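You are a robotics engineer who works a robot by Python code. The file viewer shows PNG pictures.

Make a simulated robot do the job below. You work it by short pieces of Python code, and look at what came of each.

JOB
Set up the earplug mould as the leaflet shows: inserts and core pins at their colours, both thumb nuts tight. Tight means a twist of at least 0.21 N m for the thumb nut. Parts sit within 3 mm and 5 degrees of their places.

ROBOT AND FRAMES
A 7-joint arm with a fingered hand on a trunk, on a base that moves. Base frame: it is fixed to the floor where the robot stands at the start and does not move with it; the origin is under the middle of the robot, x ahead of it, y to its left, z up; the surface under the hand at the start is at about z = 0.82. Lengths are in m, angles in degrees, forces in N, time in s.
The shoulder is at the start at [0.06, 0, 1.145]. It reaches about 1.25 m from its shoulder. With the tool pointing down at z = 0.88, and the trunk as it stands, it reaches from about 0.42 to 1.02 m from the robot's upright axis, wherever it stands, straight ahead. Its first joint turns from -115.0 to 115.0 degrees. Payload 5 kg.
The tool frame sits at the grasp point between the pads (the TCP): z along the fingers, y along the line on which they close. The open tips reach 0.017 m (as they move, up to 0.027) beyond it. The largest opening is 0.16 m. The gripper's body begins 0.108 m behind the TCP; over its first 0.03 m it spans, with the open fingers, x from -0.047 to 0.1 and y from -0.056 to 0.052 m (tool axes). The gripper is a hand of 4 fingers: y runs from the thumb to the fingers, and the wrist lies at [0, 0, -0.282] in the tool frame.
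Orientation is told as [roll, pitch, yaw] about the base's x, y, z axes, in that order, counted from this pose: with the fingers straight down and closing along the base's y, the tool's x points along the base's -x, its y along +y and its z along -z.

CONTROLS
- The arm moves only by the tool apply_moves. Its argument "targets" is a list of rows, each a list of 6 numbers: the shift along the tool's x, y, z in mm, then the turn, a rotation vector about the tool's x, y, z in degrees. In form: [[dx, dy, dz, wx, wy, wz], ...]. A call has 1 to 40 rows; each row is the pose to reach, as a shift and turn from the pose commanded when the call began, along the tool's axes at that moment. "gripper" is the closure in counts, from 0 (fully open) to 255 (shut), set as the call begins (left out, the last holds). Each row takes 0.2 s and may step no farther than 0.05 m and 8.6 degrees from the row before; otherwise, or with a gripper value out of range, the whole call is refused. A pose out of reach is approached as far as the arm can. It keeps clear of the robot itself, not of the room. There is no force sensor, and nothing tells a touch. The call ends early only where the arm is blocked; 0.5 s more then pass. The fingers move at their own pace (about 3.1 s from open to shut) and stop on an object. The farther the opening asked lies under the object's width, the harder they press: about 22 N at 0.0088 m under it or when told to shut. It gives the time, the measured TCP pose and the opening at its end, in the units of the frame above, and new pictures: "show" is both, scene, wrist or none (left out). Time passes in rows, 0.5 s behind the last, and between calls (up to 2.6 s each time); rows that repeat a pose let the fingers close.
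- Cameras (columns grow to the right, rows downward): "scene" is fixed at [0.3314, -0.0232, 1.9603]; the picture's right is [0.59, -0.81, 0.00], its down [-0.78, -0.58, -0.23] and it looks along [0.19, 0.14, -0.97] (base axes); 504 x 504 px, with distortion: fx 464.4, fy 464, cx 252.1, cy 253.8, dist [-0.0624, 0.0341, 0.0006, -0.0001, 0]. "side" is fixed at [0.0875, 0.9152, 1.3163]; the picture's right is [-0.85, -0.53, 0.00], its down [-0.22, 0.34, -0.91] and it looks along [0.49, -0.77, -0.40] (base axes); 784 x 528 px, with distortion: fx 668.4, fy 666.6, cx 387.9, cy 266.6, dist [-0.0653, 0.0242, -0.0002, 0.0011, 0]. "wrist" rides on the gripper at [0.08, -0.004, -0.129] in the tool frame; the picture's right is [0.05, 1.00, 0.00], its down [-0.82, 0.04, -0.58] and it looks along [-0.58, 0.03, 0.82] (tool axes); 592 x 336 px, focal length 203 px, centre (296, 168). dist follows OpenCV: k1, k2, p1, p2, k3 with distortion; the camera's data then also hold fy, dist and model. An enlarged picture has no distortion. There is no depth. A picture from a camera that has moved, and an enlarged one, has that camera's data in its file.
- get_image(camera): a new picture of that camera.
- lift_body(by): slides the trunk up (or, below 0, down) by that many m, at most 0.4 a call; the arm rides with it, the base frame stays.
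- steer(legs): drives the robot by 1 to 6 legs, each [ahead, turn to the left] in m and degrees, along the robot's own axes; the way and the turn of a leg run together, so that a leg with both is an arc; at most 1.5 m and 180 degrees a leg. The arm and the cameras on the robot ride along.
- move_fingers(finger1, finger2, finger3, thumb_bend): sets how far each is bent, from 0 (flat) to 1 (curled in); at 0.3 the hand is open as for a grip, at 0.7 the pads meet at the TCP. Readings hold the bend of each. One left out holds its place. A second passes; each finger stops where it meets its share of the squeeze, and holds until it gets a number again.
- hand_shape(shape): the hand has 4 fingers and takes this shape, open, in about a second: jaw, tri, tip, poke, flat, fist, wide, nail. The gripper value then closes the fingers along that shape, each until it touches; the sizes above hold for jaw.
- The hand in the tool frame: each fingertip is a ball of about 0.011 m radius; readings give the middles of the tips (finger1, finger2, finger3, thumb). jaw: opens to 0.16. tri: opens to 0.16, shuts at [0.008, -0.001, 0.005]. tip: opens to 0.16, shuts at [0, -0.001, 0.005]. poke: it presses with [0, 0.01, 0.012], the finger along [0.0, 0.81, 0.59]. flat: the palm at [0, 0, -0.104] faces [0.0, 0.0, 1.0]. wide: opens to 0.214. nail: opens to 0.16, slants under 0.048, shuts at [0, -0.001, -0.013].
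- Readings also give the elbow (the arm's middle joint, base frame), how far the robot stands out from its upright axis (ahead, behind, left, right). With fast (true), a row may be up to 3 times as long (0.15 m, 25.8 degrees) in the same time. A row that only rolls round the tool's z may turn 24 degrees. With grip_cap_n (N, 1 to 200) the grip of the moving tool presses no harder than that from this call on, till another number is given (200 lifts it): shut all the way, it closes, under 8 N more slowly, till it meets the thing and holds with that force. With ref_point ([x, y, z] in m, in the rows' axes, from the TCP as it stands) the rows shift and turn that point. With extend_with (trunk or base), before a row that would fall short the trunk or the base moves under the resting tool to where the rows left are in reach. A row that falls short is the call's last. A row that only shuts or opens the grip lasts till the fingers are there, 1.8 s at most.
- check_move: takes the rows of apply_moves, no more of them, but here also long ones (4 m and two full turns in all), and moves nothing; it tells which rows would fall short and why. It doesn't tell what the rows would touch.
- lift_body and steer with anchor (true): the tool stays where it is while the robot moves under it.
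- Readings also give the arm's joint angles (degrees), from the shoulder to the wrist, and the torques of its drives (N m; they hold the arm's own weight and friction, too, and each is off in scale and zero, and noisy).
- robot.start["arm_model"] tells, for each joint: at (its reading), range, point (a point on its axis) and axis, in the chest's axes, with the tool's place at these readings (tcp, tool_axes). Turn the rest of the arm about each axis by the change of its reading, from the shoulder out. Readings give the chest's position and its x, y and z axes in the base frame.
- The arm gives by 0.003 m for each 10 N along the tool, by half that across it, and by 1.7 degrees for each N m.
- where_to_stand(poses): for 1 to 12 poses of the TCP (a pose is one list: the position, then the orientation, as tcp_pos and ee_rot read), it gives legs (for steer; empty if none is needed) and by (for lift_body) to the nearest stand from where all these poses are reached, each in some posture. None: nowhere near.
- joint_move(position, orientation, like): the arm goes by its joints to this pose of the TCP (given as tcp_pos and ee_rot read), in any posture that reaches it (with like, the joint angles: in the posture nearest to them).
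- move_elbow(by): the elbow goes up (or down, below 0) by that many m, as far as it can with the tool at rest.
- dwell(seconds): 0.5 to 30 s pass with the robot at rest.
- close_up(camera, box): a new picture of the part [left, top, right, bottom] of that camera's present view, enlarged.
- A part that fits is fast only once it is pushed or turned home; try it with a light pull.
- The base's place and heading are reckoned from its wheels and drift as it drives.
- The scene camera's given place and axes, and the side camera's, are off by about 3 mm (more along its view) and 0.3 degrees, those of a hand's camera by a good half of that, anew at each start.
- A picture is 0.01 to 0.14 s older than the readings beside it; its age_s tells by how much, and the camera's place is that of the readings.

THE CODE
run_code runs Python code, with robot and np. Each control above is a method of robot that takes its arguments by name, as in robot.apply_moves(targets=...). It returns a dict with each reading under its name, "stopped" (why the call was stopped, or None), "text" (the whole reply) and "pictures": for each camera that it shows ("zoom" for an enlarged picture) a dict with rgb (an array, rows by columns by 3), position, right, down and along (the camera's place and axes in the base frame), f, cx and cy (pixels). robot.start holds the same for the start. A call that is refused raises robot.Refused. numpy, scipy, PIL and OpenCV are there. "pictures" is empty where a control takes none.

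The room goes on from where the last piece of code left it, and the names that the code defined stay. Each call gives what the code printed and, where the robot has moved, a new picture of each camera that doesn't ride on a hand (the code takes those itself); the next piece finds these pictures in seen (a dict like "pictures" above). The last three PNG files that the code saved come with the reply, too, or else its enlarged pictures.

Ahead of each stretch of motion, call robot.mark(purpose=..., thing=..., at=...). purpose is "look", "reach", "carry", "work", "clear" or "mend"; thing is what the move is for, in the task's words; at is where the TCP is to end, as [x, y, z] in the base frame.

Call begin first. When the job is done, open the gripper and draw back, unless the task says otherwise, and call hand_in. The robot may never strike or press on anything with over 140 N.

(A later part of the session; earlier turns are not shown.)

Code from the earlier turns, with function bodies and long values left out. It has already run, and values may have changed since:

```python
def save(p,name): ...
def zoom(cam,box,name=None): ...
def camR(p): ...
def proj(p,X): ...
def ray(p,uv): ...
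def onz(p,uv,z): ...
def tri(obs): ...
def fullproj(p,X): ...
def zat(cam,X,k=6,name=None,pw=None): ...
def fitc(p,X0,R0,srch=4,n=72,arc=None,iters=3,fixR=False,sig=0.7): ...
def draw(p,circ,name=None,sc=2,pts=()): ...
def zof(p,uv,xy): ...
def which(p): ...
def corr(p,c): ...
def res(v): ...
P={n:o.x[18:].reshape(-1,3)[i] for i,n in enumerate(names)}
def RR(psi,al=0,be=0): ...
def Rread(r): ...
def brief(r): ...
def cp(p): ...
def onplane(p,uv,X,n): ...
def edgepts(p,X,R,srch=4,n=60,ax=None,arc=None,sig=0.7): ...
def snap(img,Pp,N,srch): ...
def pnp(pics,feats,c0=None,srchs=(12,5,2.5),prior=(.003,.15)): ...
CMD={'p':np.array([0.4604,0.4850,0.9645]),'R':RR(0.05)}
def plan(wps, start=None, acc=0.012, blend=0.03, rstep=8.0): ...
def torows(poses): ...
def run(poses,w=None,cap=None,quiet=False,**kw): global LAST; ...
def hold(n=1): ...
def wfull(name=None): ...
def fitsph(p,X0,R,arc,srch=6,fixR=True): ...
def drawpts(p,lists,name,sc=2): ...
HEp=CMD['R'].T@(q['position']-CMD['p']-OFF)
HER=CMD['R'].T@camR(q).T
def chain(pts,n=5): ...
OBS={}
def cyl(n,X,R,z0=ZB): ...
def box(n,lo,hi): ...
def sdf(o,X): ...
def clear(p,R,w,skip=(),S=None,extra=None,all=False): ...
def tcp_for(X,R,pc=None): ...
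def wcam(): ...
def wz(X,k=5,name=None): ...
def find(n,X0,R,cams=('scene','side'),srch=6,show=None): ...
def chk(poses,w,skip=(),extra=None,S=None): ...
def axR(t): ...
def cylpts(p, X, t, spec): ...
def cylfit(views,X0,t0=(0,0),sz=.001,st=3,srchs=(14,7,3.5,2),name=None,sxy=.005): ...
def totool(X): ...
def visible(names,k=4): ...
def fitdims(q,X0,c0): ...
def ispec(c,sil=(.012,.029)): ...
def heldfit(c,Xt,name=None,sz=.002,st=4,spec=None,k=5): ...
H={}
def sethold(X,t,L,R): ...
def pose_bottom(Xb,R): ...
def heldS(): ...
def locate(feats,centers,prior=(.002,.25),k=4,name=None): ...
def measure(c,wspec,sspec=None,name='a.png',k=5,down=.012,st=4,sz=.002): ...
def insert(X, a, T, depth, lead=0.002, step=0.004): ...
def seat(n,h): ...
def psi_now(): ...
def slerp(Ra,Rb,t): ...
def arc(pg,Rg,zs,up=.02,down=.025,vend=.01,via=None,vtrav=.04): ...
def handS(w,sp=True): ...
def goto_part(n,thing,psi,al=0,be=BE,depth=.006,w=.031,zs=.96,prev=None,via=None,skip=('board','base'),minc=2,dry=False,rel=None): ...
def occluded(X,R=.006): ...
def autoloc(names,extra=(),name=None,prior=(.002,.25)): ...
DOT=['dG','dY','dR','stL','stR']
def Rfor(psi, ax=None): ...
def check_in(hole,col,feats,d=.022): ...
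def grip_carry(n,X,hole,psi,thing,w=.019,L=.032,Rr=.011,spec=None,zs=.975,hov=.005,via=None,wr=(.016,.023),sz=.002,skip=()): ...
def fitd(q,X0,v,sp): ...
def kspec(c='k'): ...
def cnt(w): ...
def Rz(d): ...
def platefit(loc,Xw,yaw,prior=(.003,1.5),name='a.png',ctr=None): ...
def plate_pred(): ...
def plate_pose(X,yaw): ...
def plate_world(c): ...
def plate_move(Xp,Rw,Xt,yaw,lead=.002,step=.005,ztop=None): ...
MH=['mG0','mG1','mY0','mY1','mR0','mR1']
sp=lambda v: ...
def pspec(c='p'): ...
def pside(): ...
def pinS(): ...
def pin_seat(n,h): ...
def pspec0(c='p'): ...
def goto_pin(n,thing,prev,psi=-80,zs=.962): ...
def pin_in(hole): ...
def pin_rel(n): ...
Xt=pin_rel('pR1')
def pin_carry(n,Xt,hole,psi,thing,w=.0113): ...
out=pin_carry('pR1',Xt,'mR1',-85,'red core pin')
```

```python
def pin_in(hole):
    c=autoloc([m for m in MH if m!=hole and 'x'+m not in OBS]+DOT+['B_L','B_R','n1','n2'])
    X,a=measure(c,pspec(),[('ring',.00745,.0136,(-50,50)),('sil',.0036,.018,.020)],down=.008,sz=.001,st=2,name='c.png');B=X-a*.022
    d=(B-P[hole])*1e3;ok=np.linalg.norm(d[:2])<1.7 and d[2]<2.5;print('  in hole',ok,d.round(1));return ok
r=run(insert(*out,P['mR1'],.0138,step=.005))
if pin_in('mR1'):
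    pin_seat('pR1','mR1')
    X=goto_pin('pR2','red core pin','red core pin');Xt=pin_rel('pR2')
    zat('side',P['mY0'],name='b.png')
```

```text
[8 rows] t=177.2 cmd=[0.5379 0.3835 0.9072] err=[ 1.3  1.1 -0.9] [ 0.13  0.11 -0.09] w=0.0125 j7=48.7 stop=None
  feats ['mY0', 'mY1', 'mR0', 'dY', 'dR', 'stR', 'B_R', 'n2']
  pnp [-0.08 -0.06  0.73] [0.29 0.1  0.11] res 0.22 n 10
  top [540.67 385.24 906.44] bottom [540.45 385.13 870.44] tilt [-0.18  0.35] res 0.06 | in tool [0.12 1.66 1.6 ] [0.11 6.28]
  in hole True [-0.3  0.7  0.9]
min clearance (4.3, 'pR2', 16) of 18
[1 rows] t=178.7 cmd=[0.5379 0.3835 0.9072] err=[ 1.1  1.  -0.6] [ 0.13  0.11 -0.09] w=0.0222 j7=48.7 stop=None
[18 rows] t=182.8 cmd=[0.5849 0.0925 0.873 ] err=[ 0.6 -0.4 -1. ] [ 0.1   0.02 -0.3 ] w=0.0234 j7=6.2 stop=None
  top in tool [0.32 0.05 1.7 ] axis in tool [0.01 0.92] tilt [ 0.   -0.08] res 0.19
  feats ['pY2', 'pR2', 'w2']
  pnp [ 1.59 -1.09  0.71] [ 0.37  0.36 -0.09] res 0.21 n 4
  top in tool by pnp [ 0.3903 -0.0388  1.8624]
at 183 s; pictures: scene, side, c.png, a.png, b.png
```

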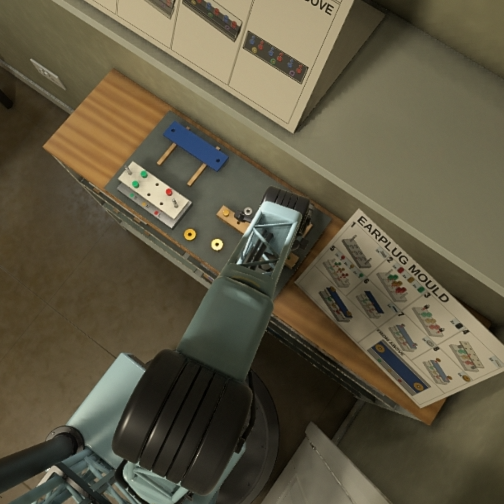

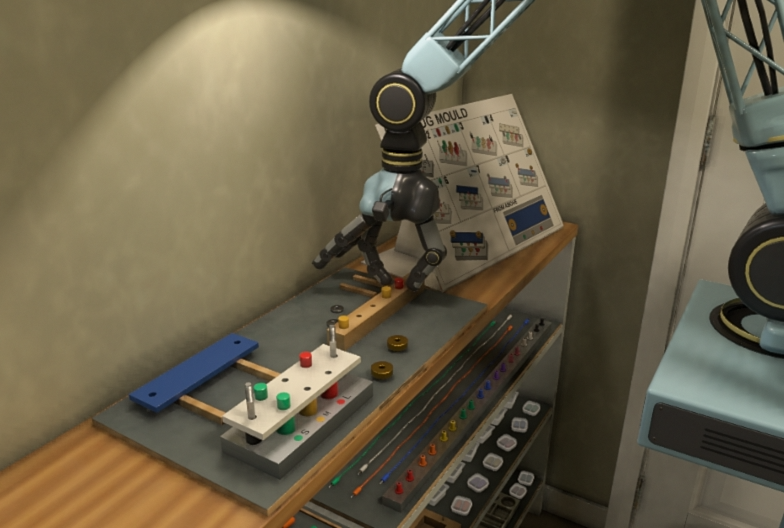

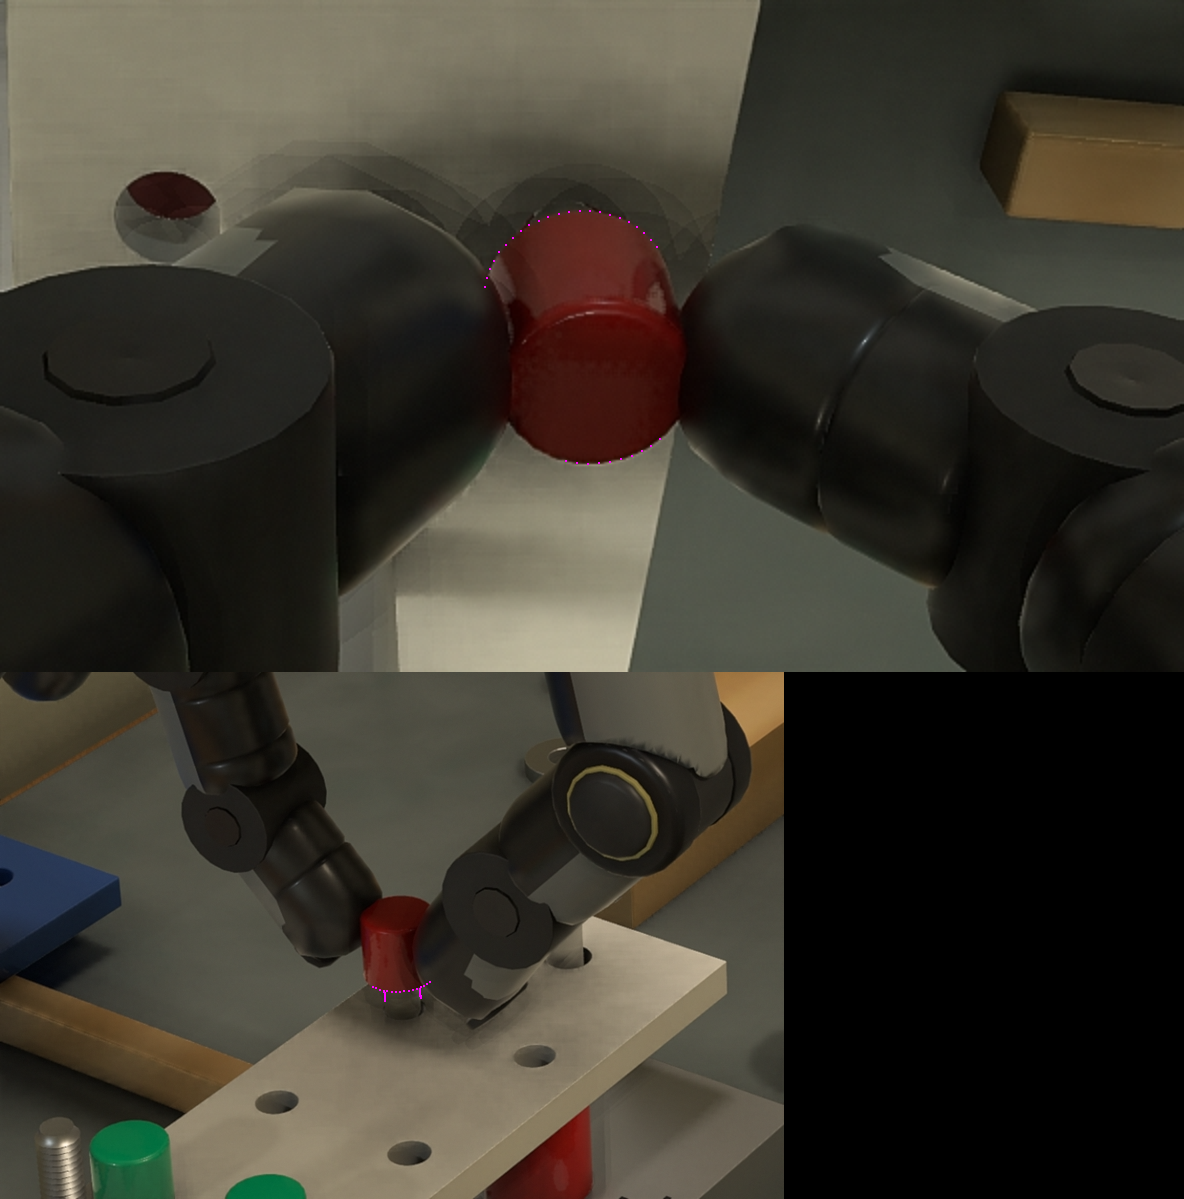

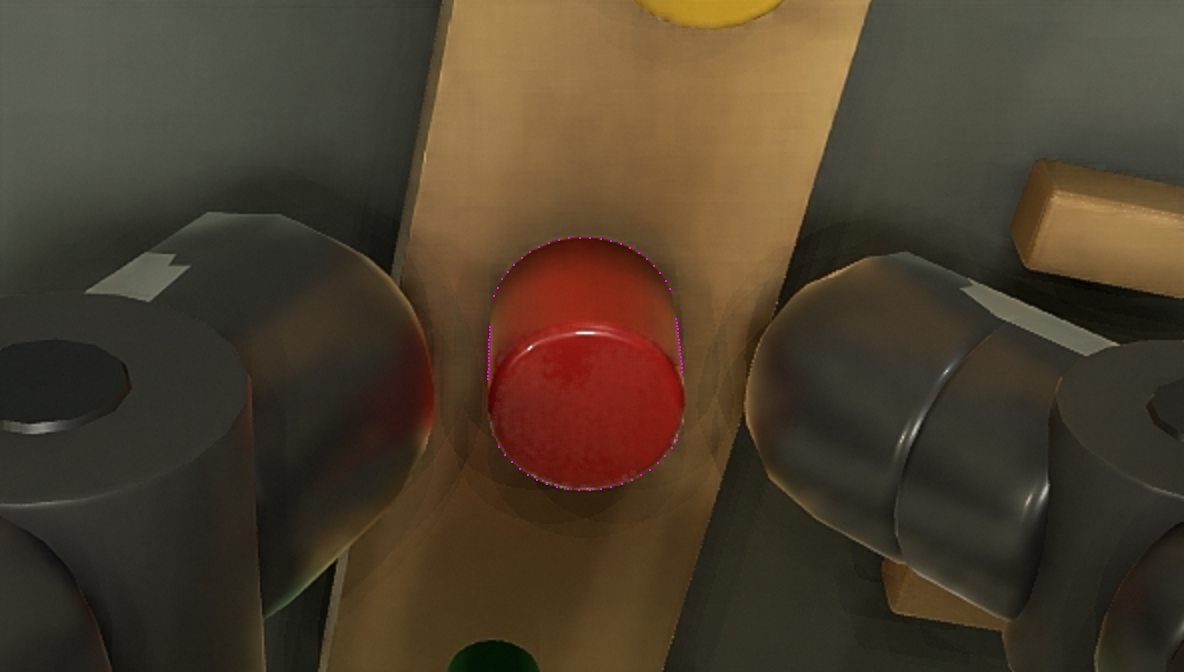

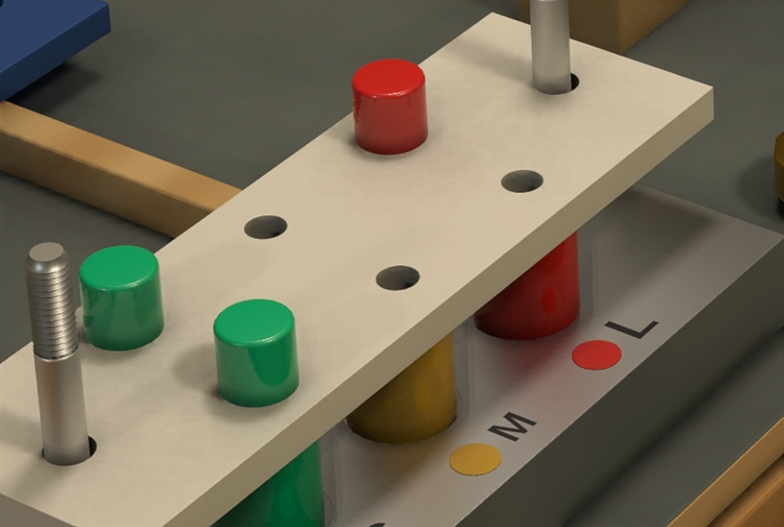

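```python
out=pin_carry('pR2',Xt,'mR0',-48,'red core pin')
```

```text
[1 rows] t=183.9 cmd=[0.5849 0.0925 0.873 ] err=[ 0.2  0.1 -1.6] [ 0.1   0.02 -0.3 ] w=0.0137 j7=6.2 stop=None
  tips [0.0002, 0.0168, 0.0062] [0.0006, -0.0195, 0.0029] [0.1, 0.67, 0.09, 0.66]
  top in tool [-0.18  0.61  1.77] axis in tool [-1.25  4.22] tilt [0.68 3.4 ] res 0.17
min clearance (3.8, 'white', 14) of 15
[20 rows] t=188.2 cmd=[0.5054 0.3826 0.9251] err=[ 1.6  0.2 -0.5] [ 0.07 -0.08 -0.1 ] w=0.0133 j7=10.0 stop=None
  feats ['mY0', 'mY1', 'dG', 'dY', 'dR', 'stL', 'stR']
  pnp [0.37 0.06 0.41] [-0.01  0.01 -0.01] res 0.2 n 12
  top [507.23 383.99 924.5 ] bottom [506.68 383.38 888.51] tilt [-0.96  0.88] res 0.18 | in tool [0.15 0.62 1.43] [0.13 3.57]
[0.5078 0.3843 0.8835]
at 188 s; pictures: scene, side, b.png, c.png, a.png
```

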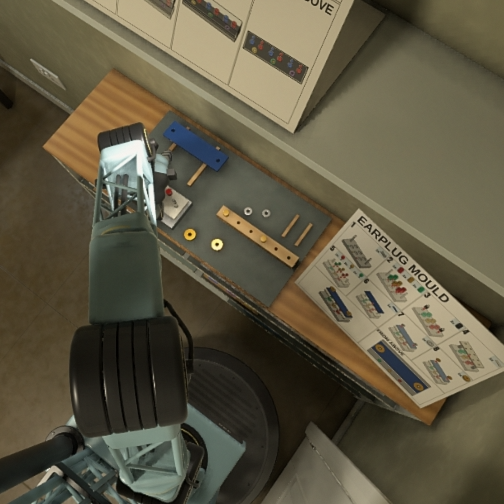

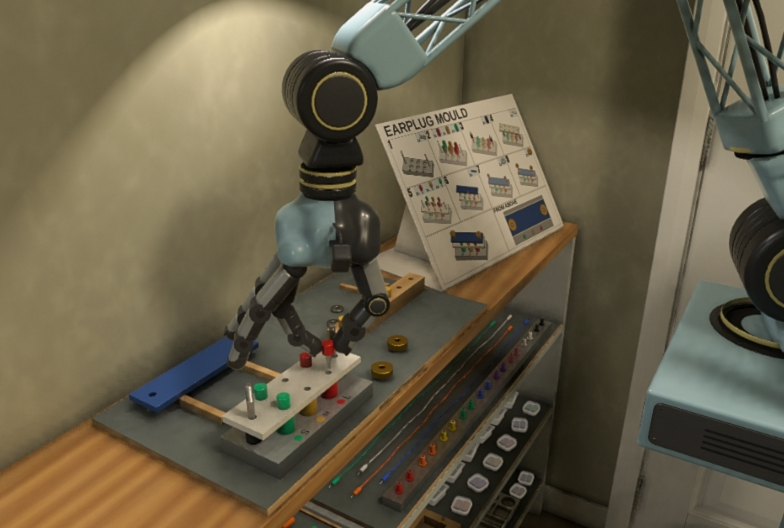

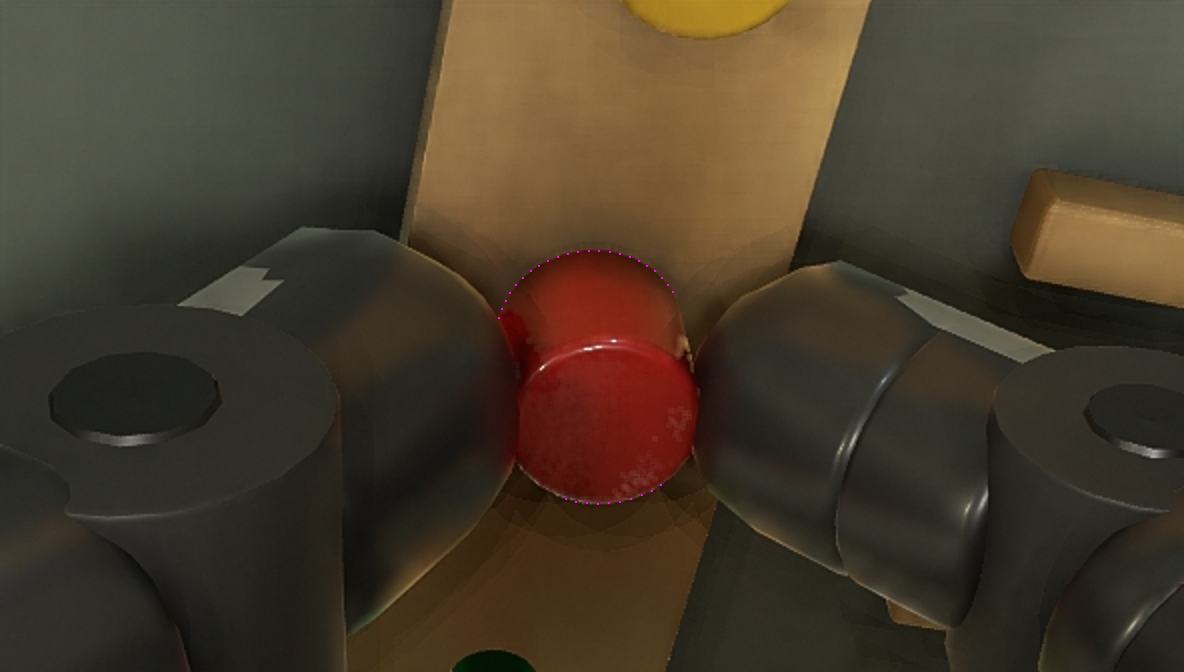

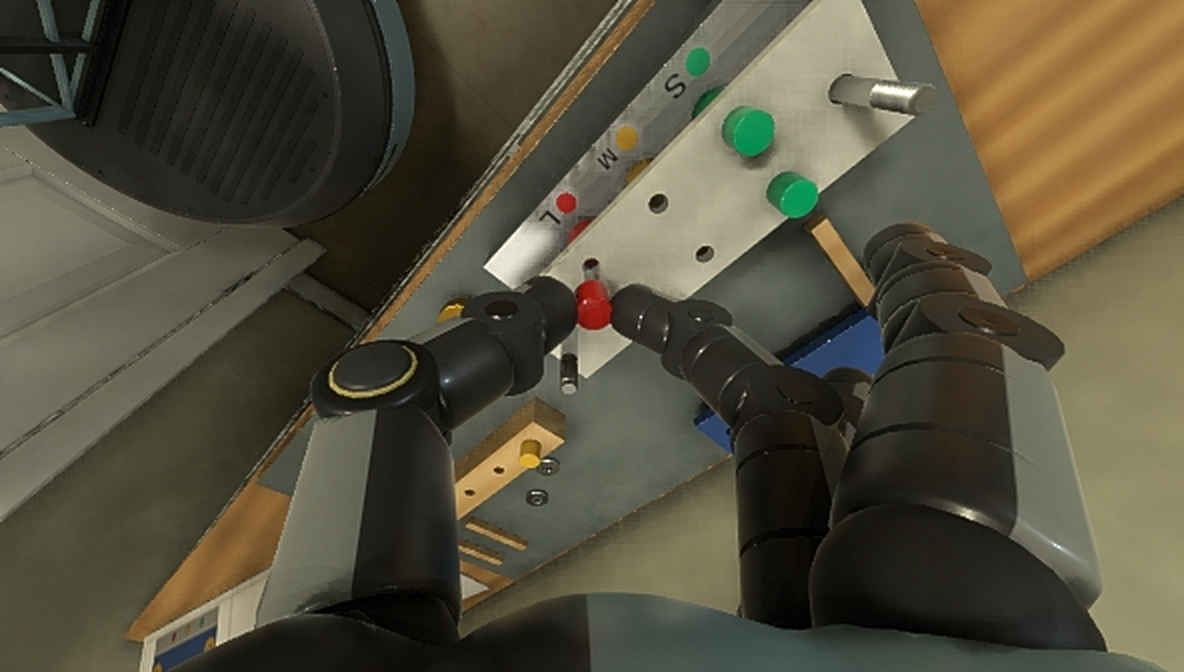

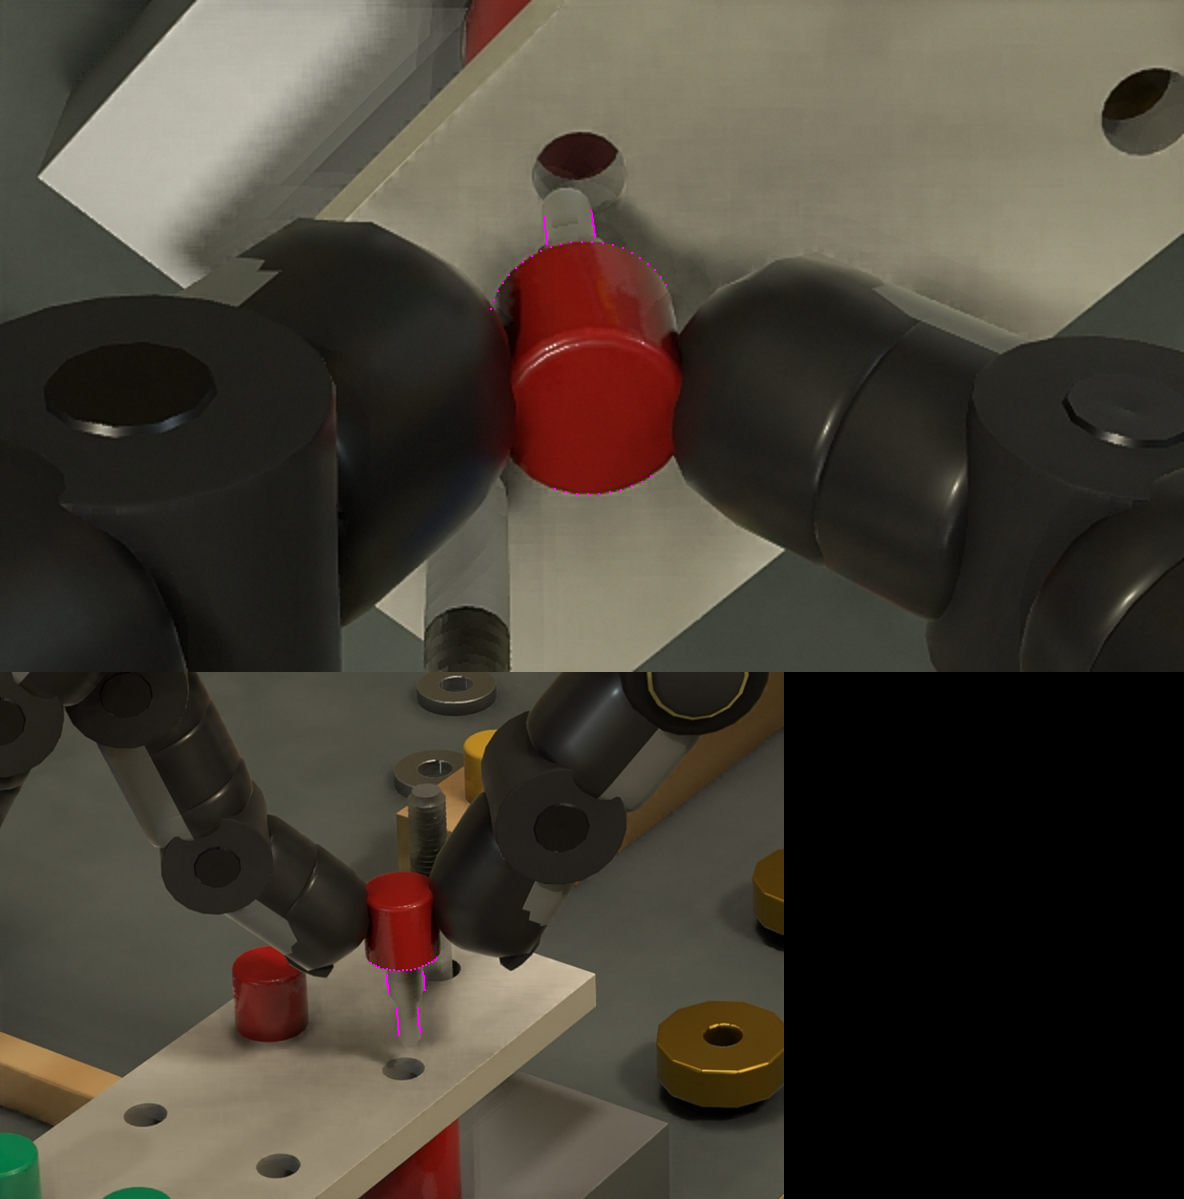

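```python
r=run(insert(*out,P['mR0'],.0155,step=.005))
if pin_in('mR0'):
    pin_seat('pR2','mR0')
    X=goto_pin('pY1','yellow core pin','red core pin');Xt=pin_rel('pY1')
    zat('side',P['mY0'],name='b.png')
```

```text
[7 rows] t=189.9 cmd=[0.5059 0.3829 0.9046] err=[ 0.4 -0.2  0.4] [-0.3  -0.01 -0.1 ] w=0.0133 j7=11.0 stop=None
  feats ['mY0', 'mY1', 'dG', 'dY', 'dR', 'stL', 'stR']
  pnp [0.92 0.27 0.2 ] [-0.34  0.09 -0.08] res 0.2 n 12
  top [508.04 383.63 904.05] bottom [507.93 384.16 868.05] tilt [0.84 0.17] res 0.18 | in tool [0.14 0.51 1.38] [-0.81  2.86]
  in hole True [ 0.2 -0.4 -1.4]
min clearance (4.3, 'pY1', 13) of 15
[1 rows] t=191.4 cmd=[0.5059 0.3829 0.9046] err=[ 0.2 -0.3  0.6] [-0.3  -0.01 -0.1 ] w=0.0228 j7=11.0 stop=None
[15 rows] t=194.7 cmd=[0.5839 0.2446 0.873 ] err=[ 0.2  0.9 -2.6] [0.05 0.31 0.2 ] w=0.0243 j7=23.9 stop=None
  top in tool [-0.54  0.18  3.27] axis in tool [0.04 0.69] tilt [ 0.01 -0.31] res 0.18
  feats ['pY1', 'pY2', 'w2', 'n1', 'n2', 'B_R']
  pnp [1.17 0.74 2.1 ] [0.01 0.5  0.27] res 0.4 n 9
  top in tool by pnp [-0.7725 -0.0273  3.699 ]
at 195 s; pictures: scene, side, c.png, a.png, b.png
```

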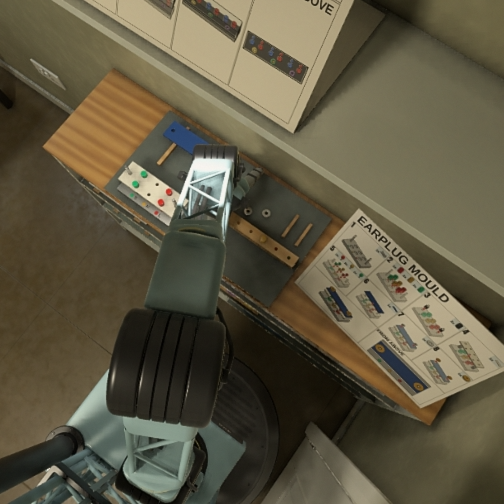

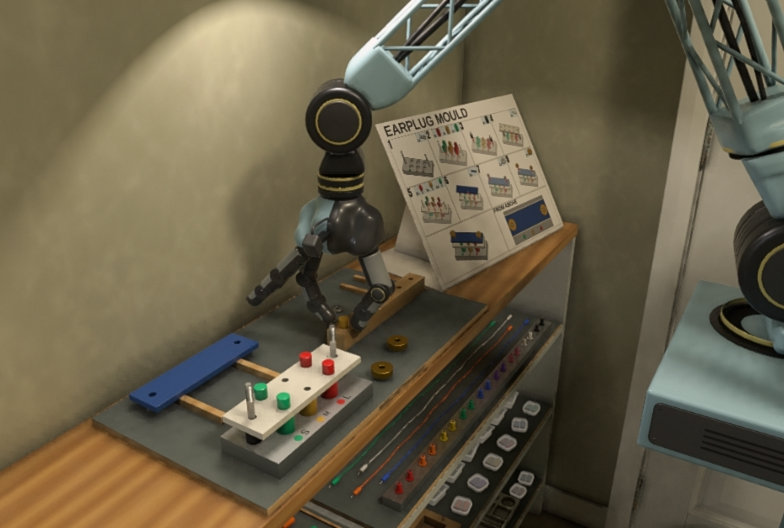

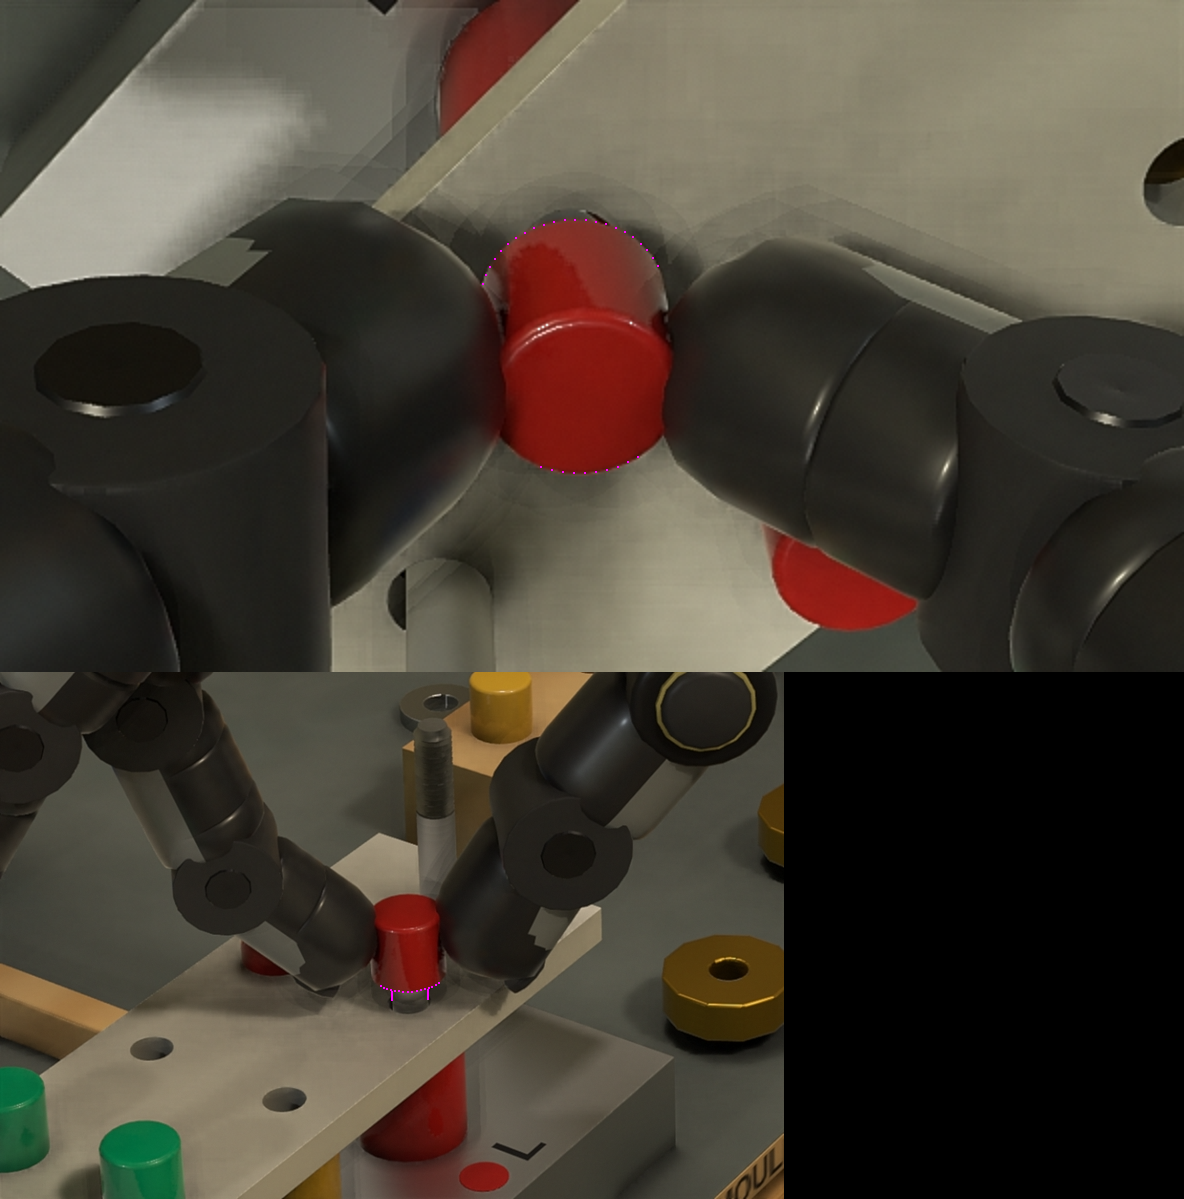

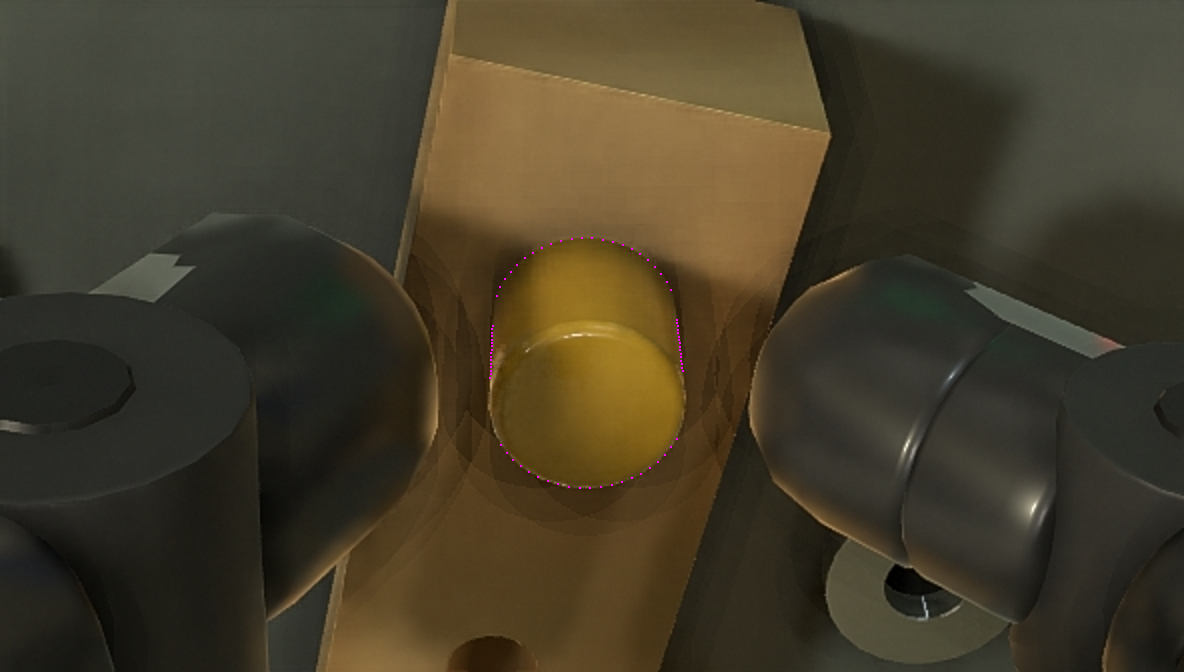

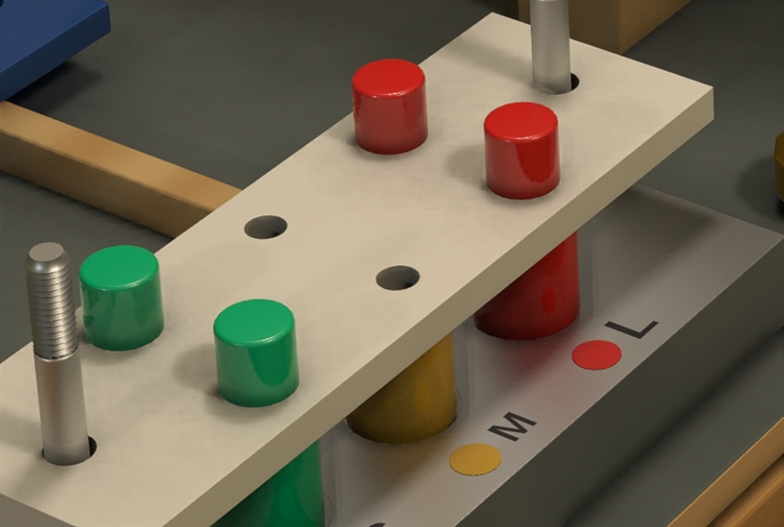

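```python
out=pin_carry('pY1',np.array([-.0004,.0001,.0031]),'mY1',-75,'yellow core pin')
```

```text
[2 rows] t=195.6 cmd=[0.5839 0.2446 0.8718] err=[ 0.6  0.1 -0.7] [-0.02  0.1   0.2 ] w=0.0163 j7=24.0 stop=None
  tips [-0.0002, 0.0166, 0.0059] [0.0001, -0.0187, 0.0024] [0.04, 0.67, 0.05, 0.66]
  top in tool [-1.28  0.78  1.78] axis in tool [-1.68  1.34] tilt [1.6  0.63] res 0.19
min clearance (3.8, 'white', 11) of 12
[17 rows] t=199.4 cmd=[0.5376 0.4245 0.9251] err=[ 0.8 -1.  -1.7] [-0.15  0.16 -0.2 ] w=0.0133 j7=38.4 stop=None
  feats ['mY0', 'dG', 'dY', 'dR', 'stL', 'stR', 'B_L', 'n2']
  pnp [0.84 0.5  0.55] [-0.18  0.25 -0.22] res 0.2 n 11
  top [540.28 424.67 925.1 ] bottom [538.   424.92 889.18] tilt [0.39 3.63] res 0.23 | in tool [-1.    1.31  1.12] [-1.41  5.4 ]
[0.5406 0.4245 0.8835]
at 199 s; pictures: scene, side, b.png, c.png, a.png
```

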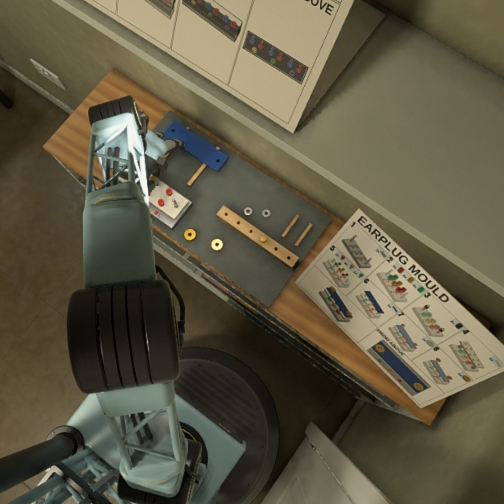

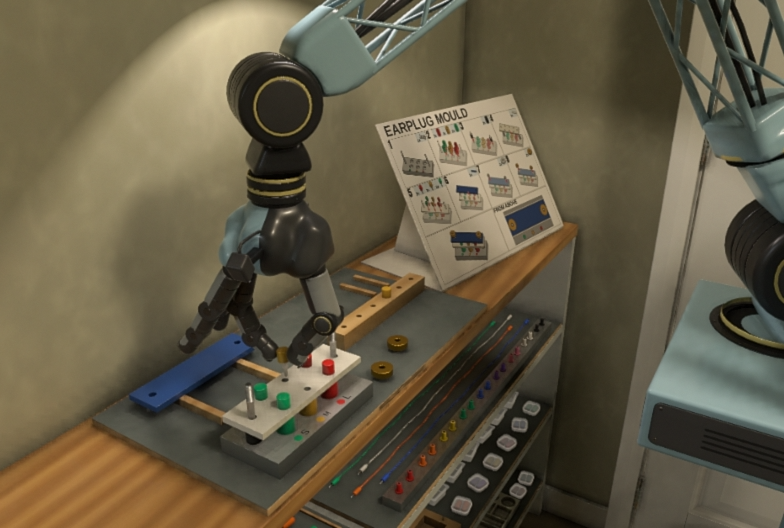

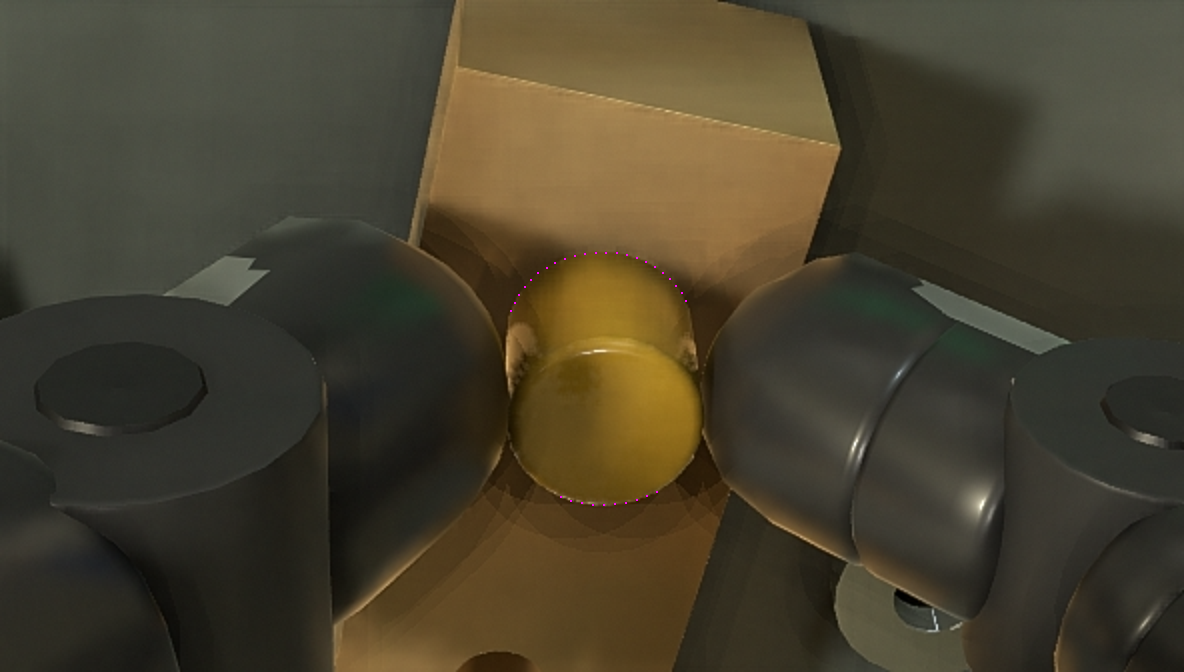

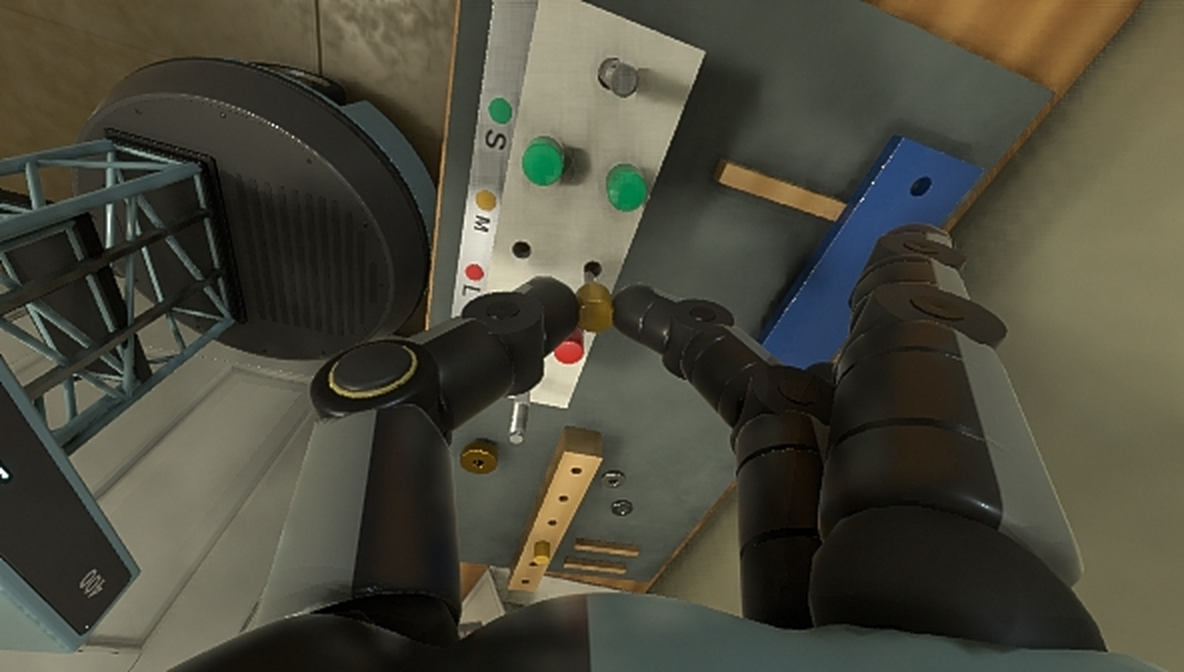

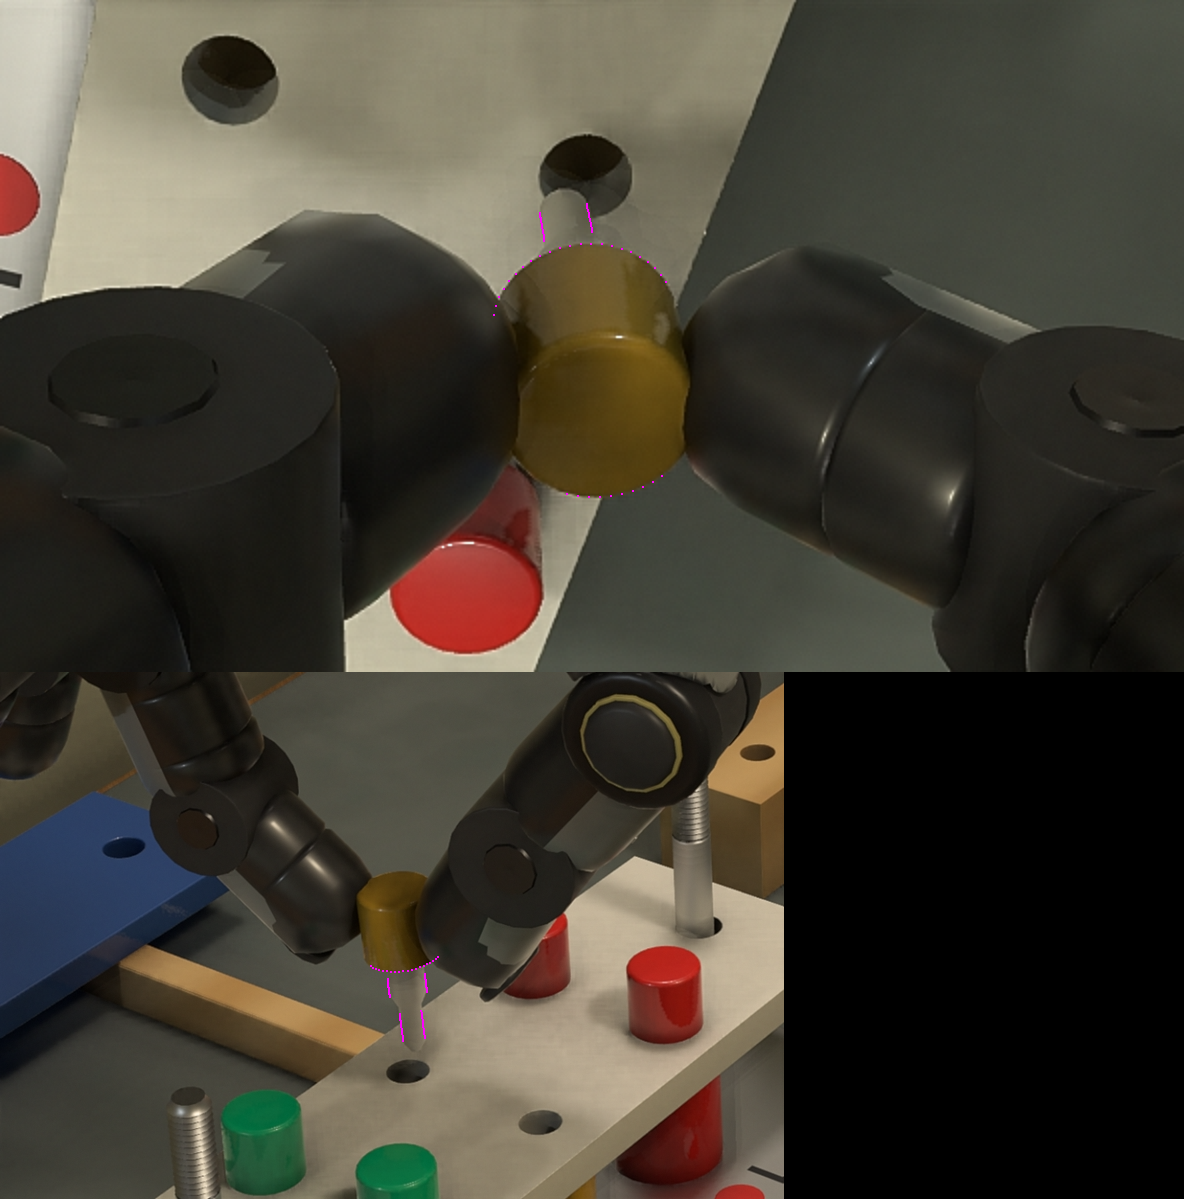

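```python
r=run(insert(*out,P['mY1'],.0138,step=.005))
if pin_in('mY1'):
    pin_seat('pY1','mY1')
    X=goto_pin('pY2','yellow core pin','yellow core pin');Xt=pin_rel('pY2')
    zat('side',P['mY0'],name='b.png')
```

```text
[8 rows] t=201.3 cmd=[0.5379 0.4243 0.9056] err=[ 0.8 -0.2 -0.8] [-0.18 -0.05  0.14] w=0.0133 j7=41.9 stop=None
  feats ['mY0', 'dG', 'dY', 'dR', 'stL', 'stR', 'B_L', 'n2']
  pnp [0.36 0.3  0.72] [-0.18  0.1   0.19] res 0.21 n 12
  top [540.72 424.51 905.82] bottom [542.09 424.44 869.84] tilt [-0.11 -2.18] res 0.14 | in tool [-0.95  0.96  1.21] [-0.78  3.47]
  in hole True [ 1.  -0.   0.3]
min clearance (4.3, 'pY2', 16) of 18
[1 rows] t=202.8 cmd=[0.5379 0.4243 0.9056] err=[ 0.6 -0.1 -0.7] [-0.18 -0.05  0.14] w=0.0212 j7=41.9 stop=None
[18 rows] t=206.7 cmd=[0.5846 0.1305 0.873 ] err=[ 1.2  0.3 -0.6] [-0.1  -0.02 -0.  ] w=0.0226 j7=11.3 stop=None
  top in tool [-0.   -0.47  2.59] axis in tool [0.03 0.74] tilt [ 0.02 -0.26] res 0.04
  feats ['pY2', 'w1', 'w2']
  pnp [ 0.36 -1.22  0.73] [ 0.34 -0.1   0.44] res 0.21 n 3
  top in tool by pnp [ 0.4838 -0.5739  2.0724]
at 207 s; pictures: scene, side, c.png, a.png, b.png
```

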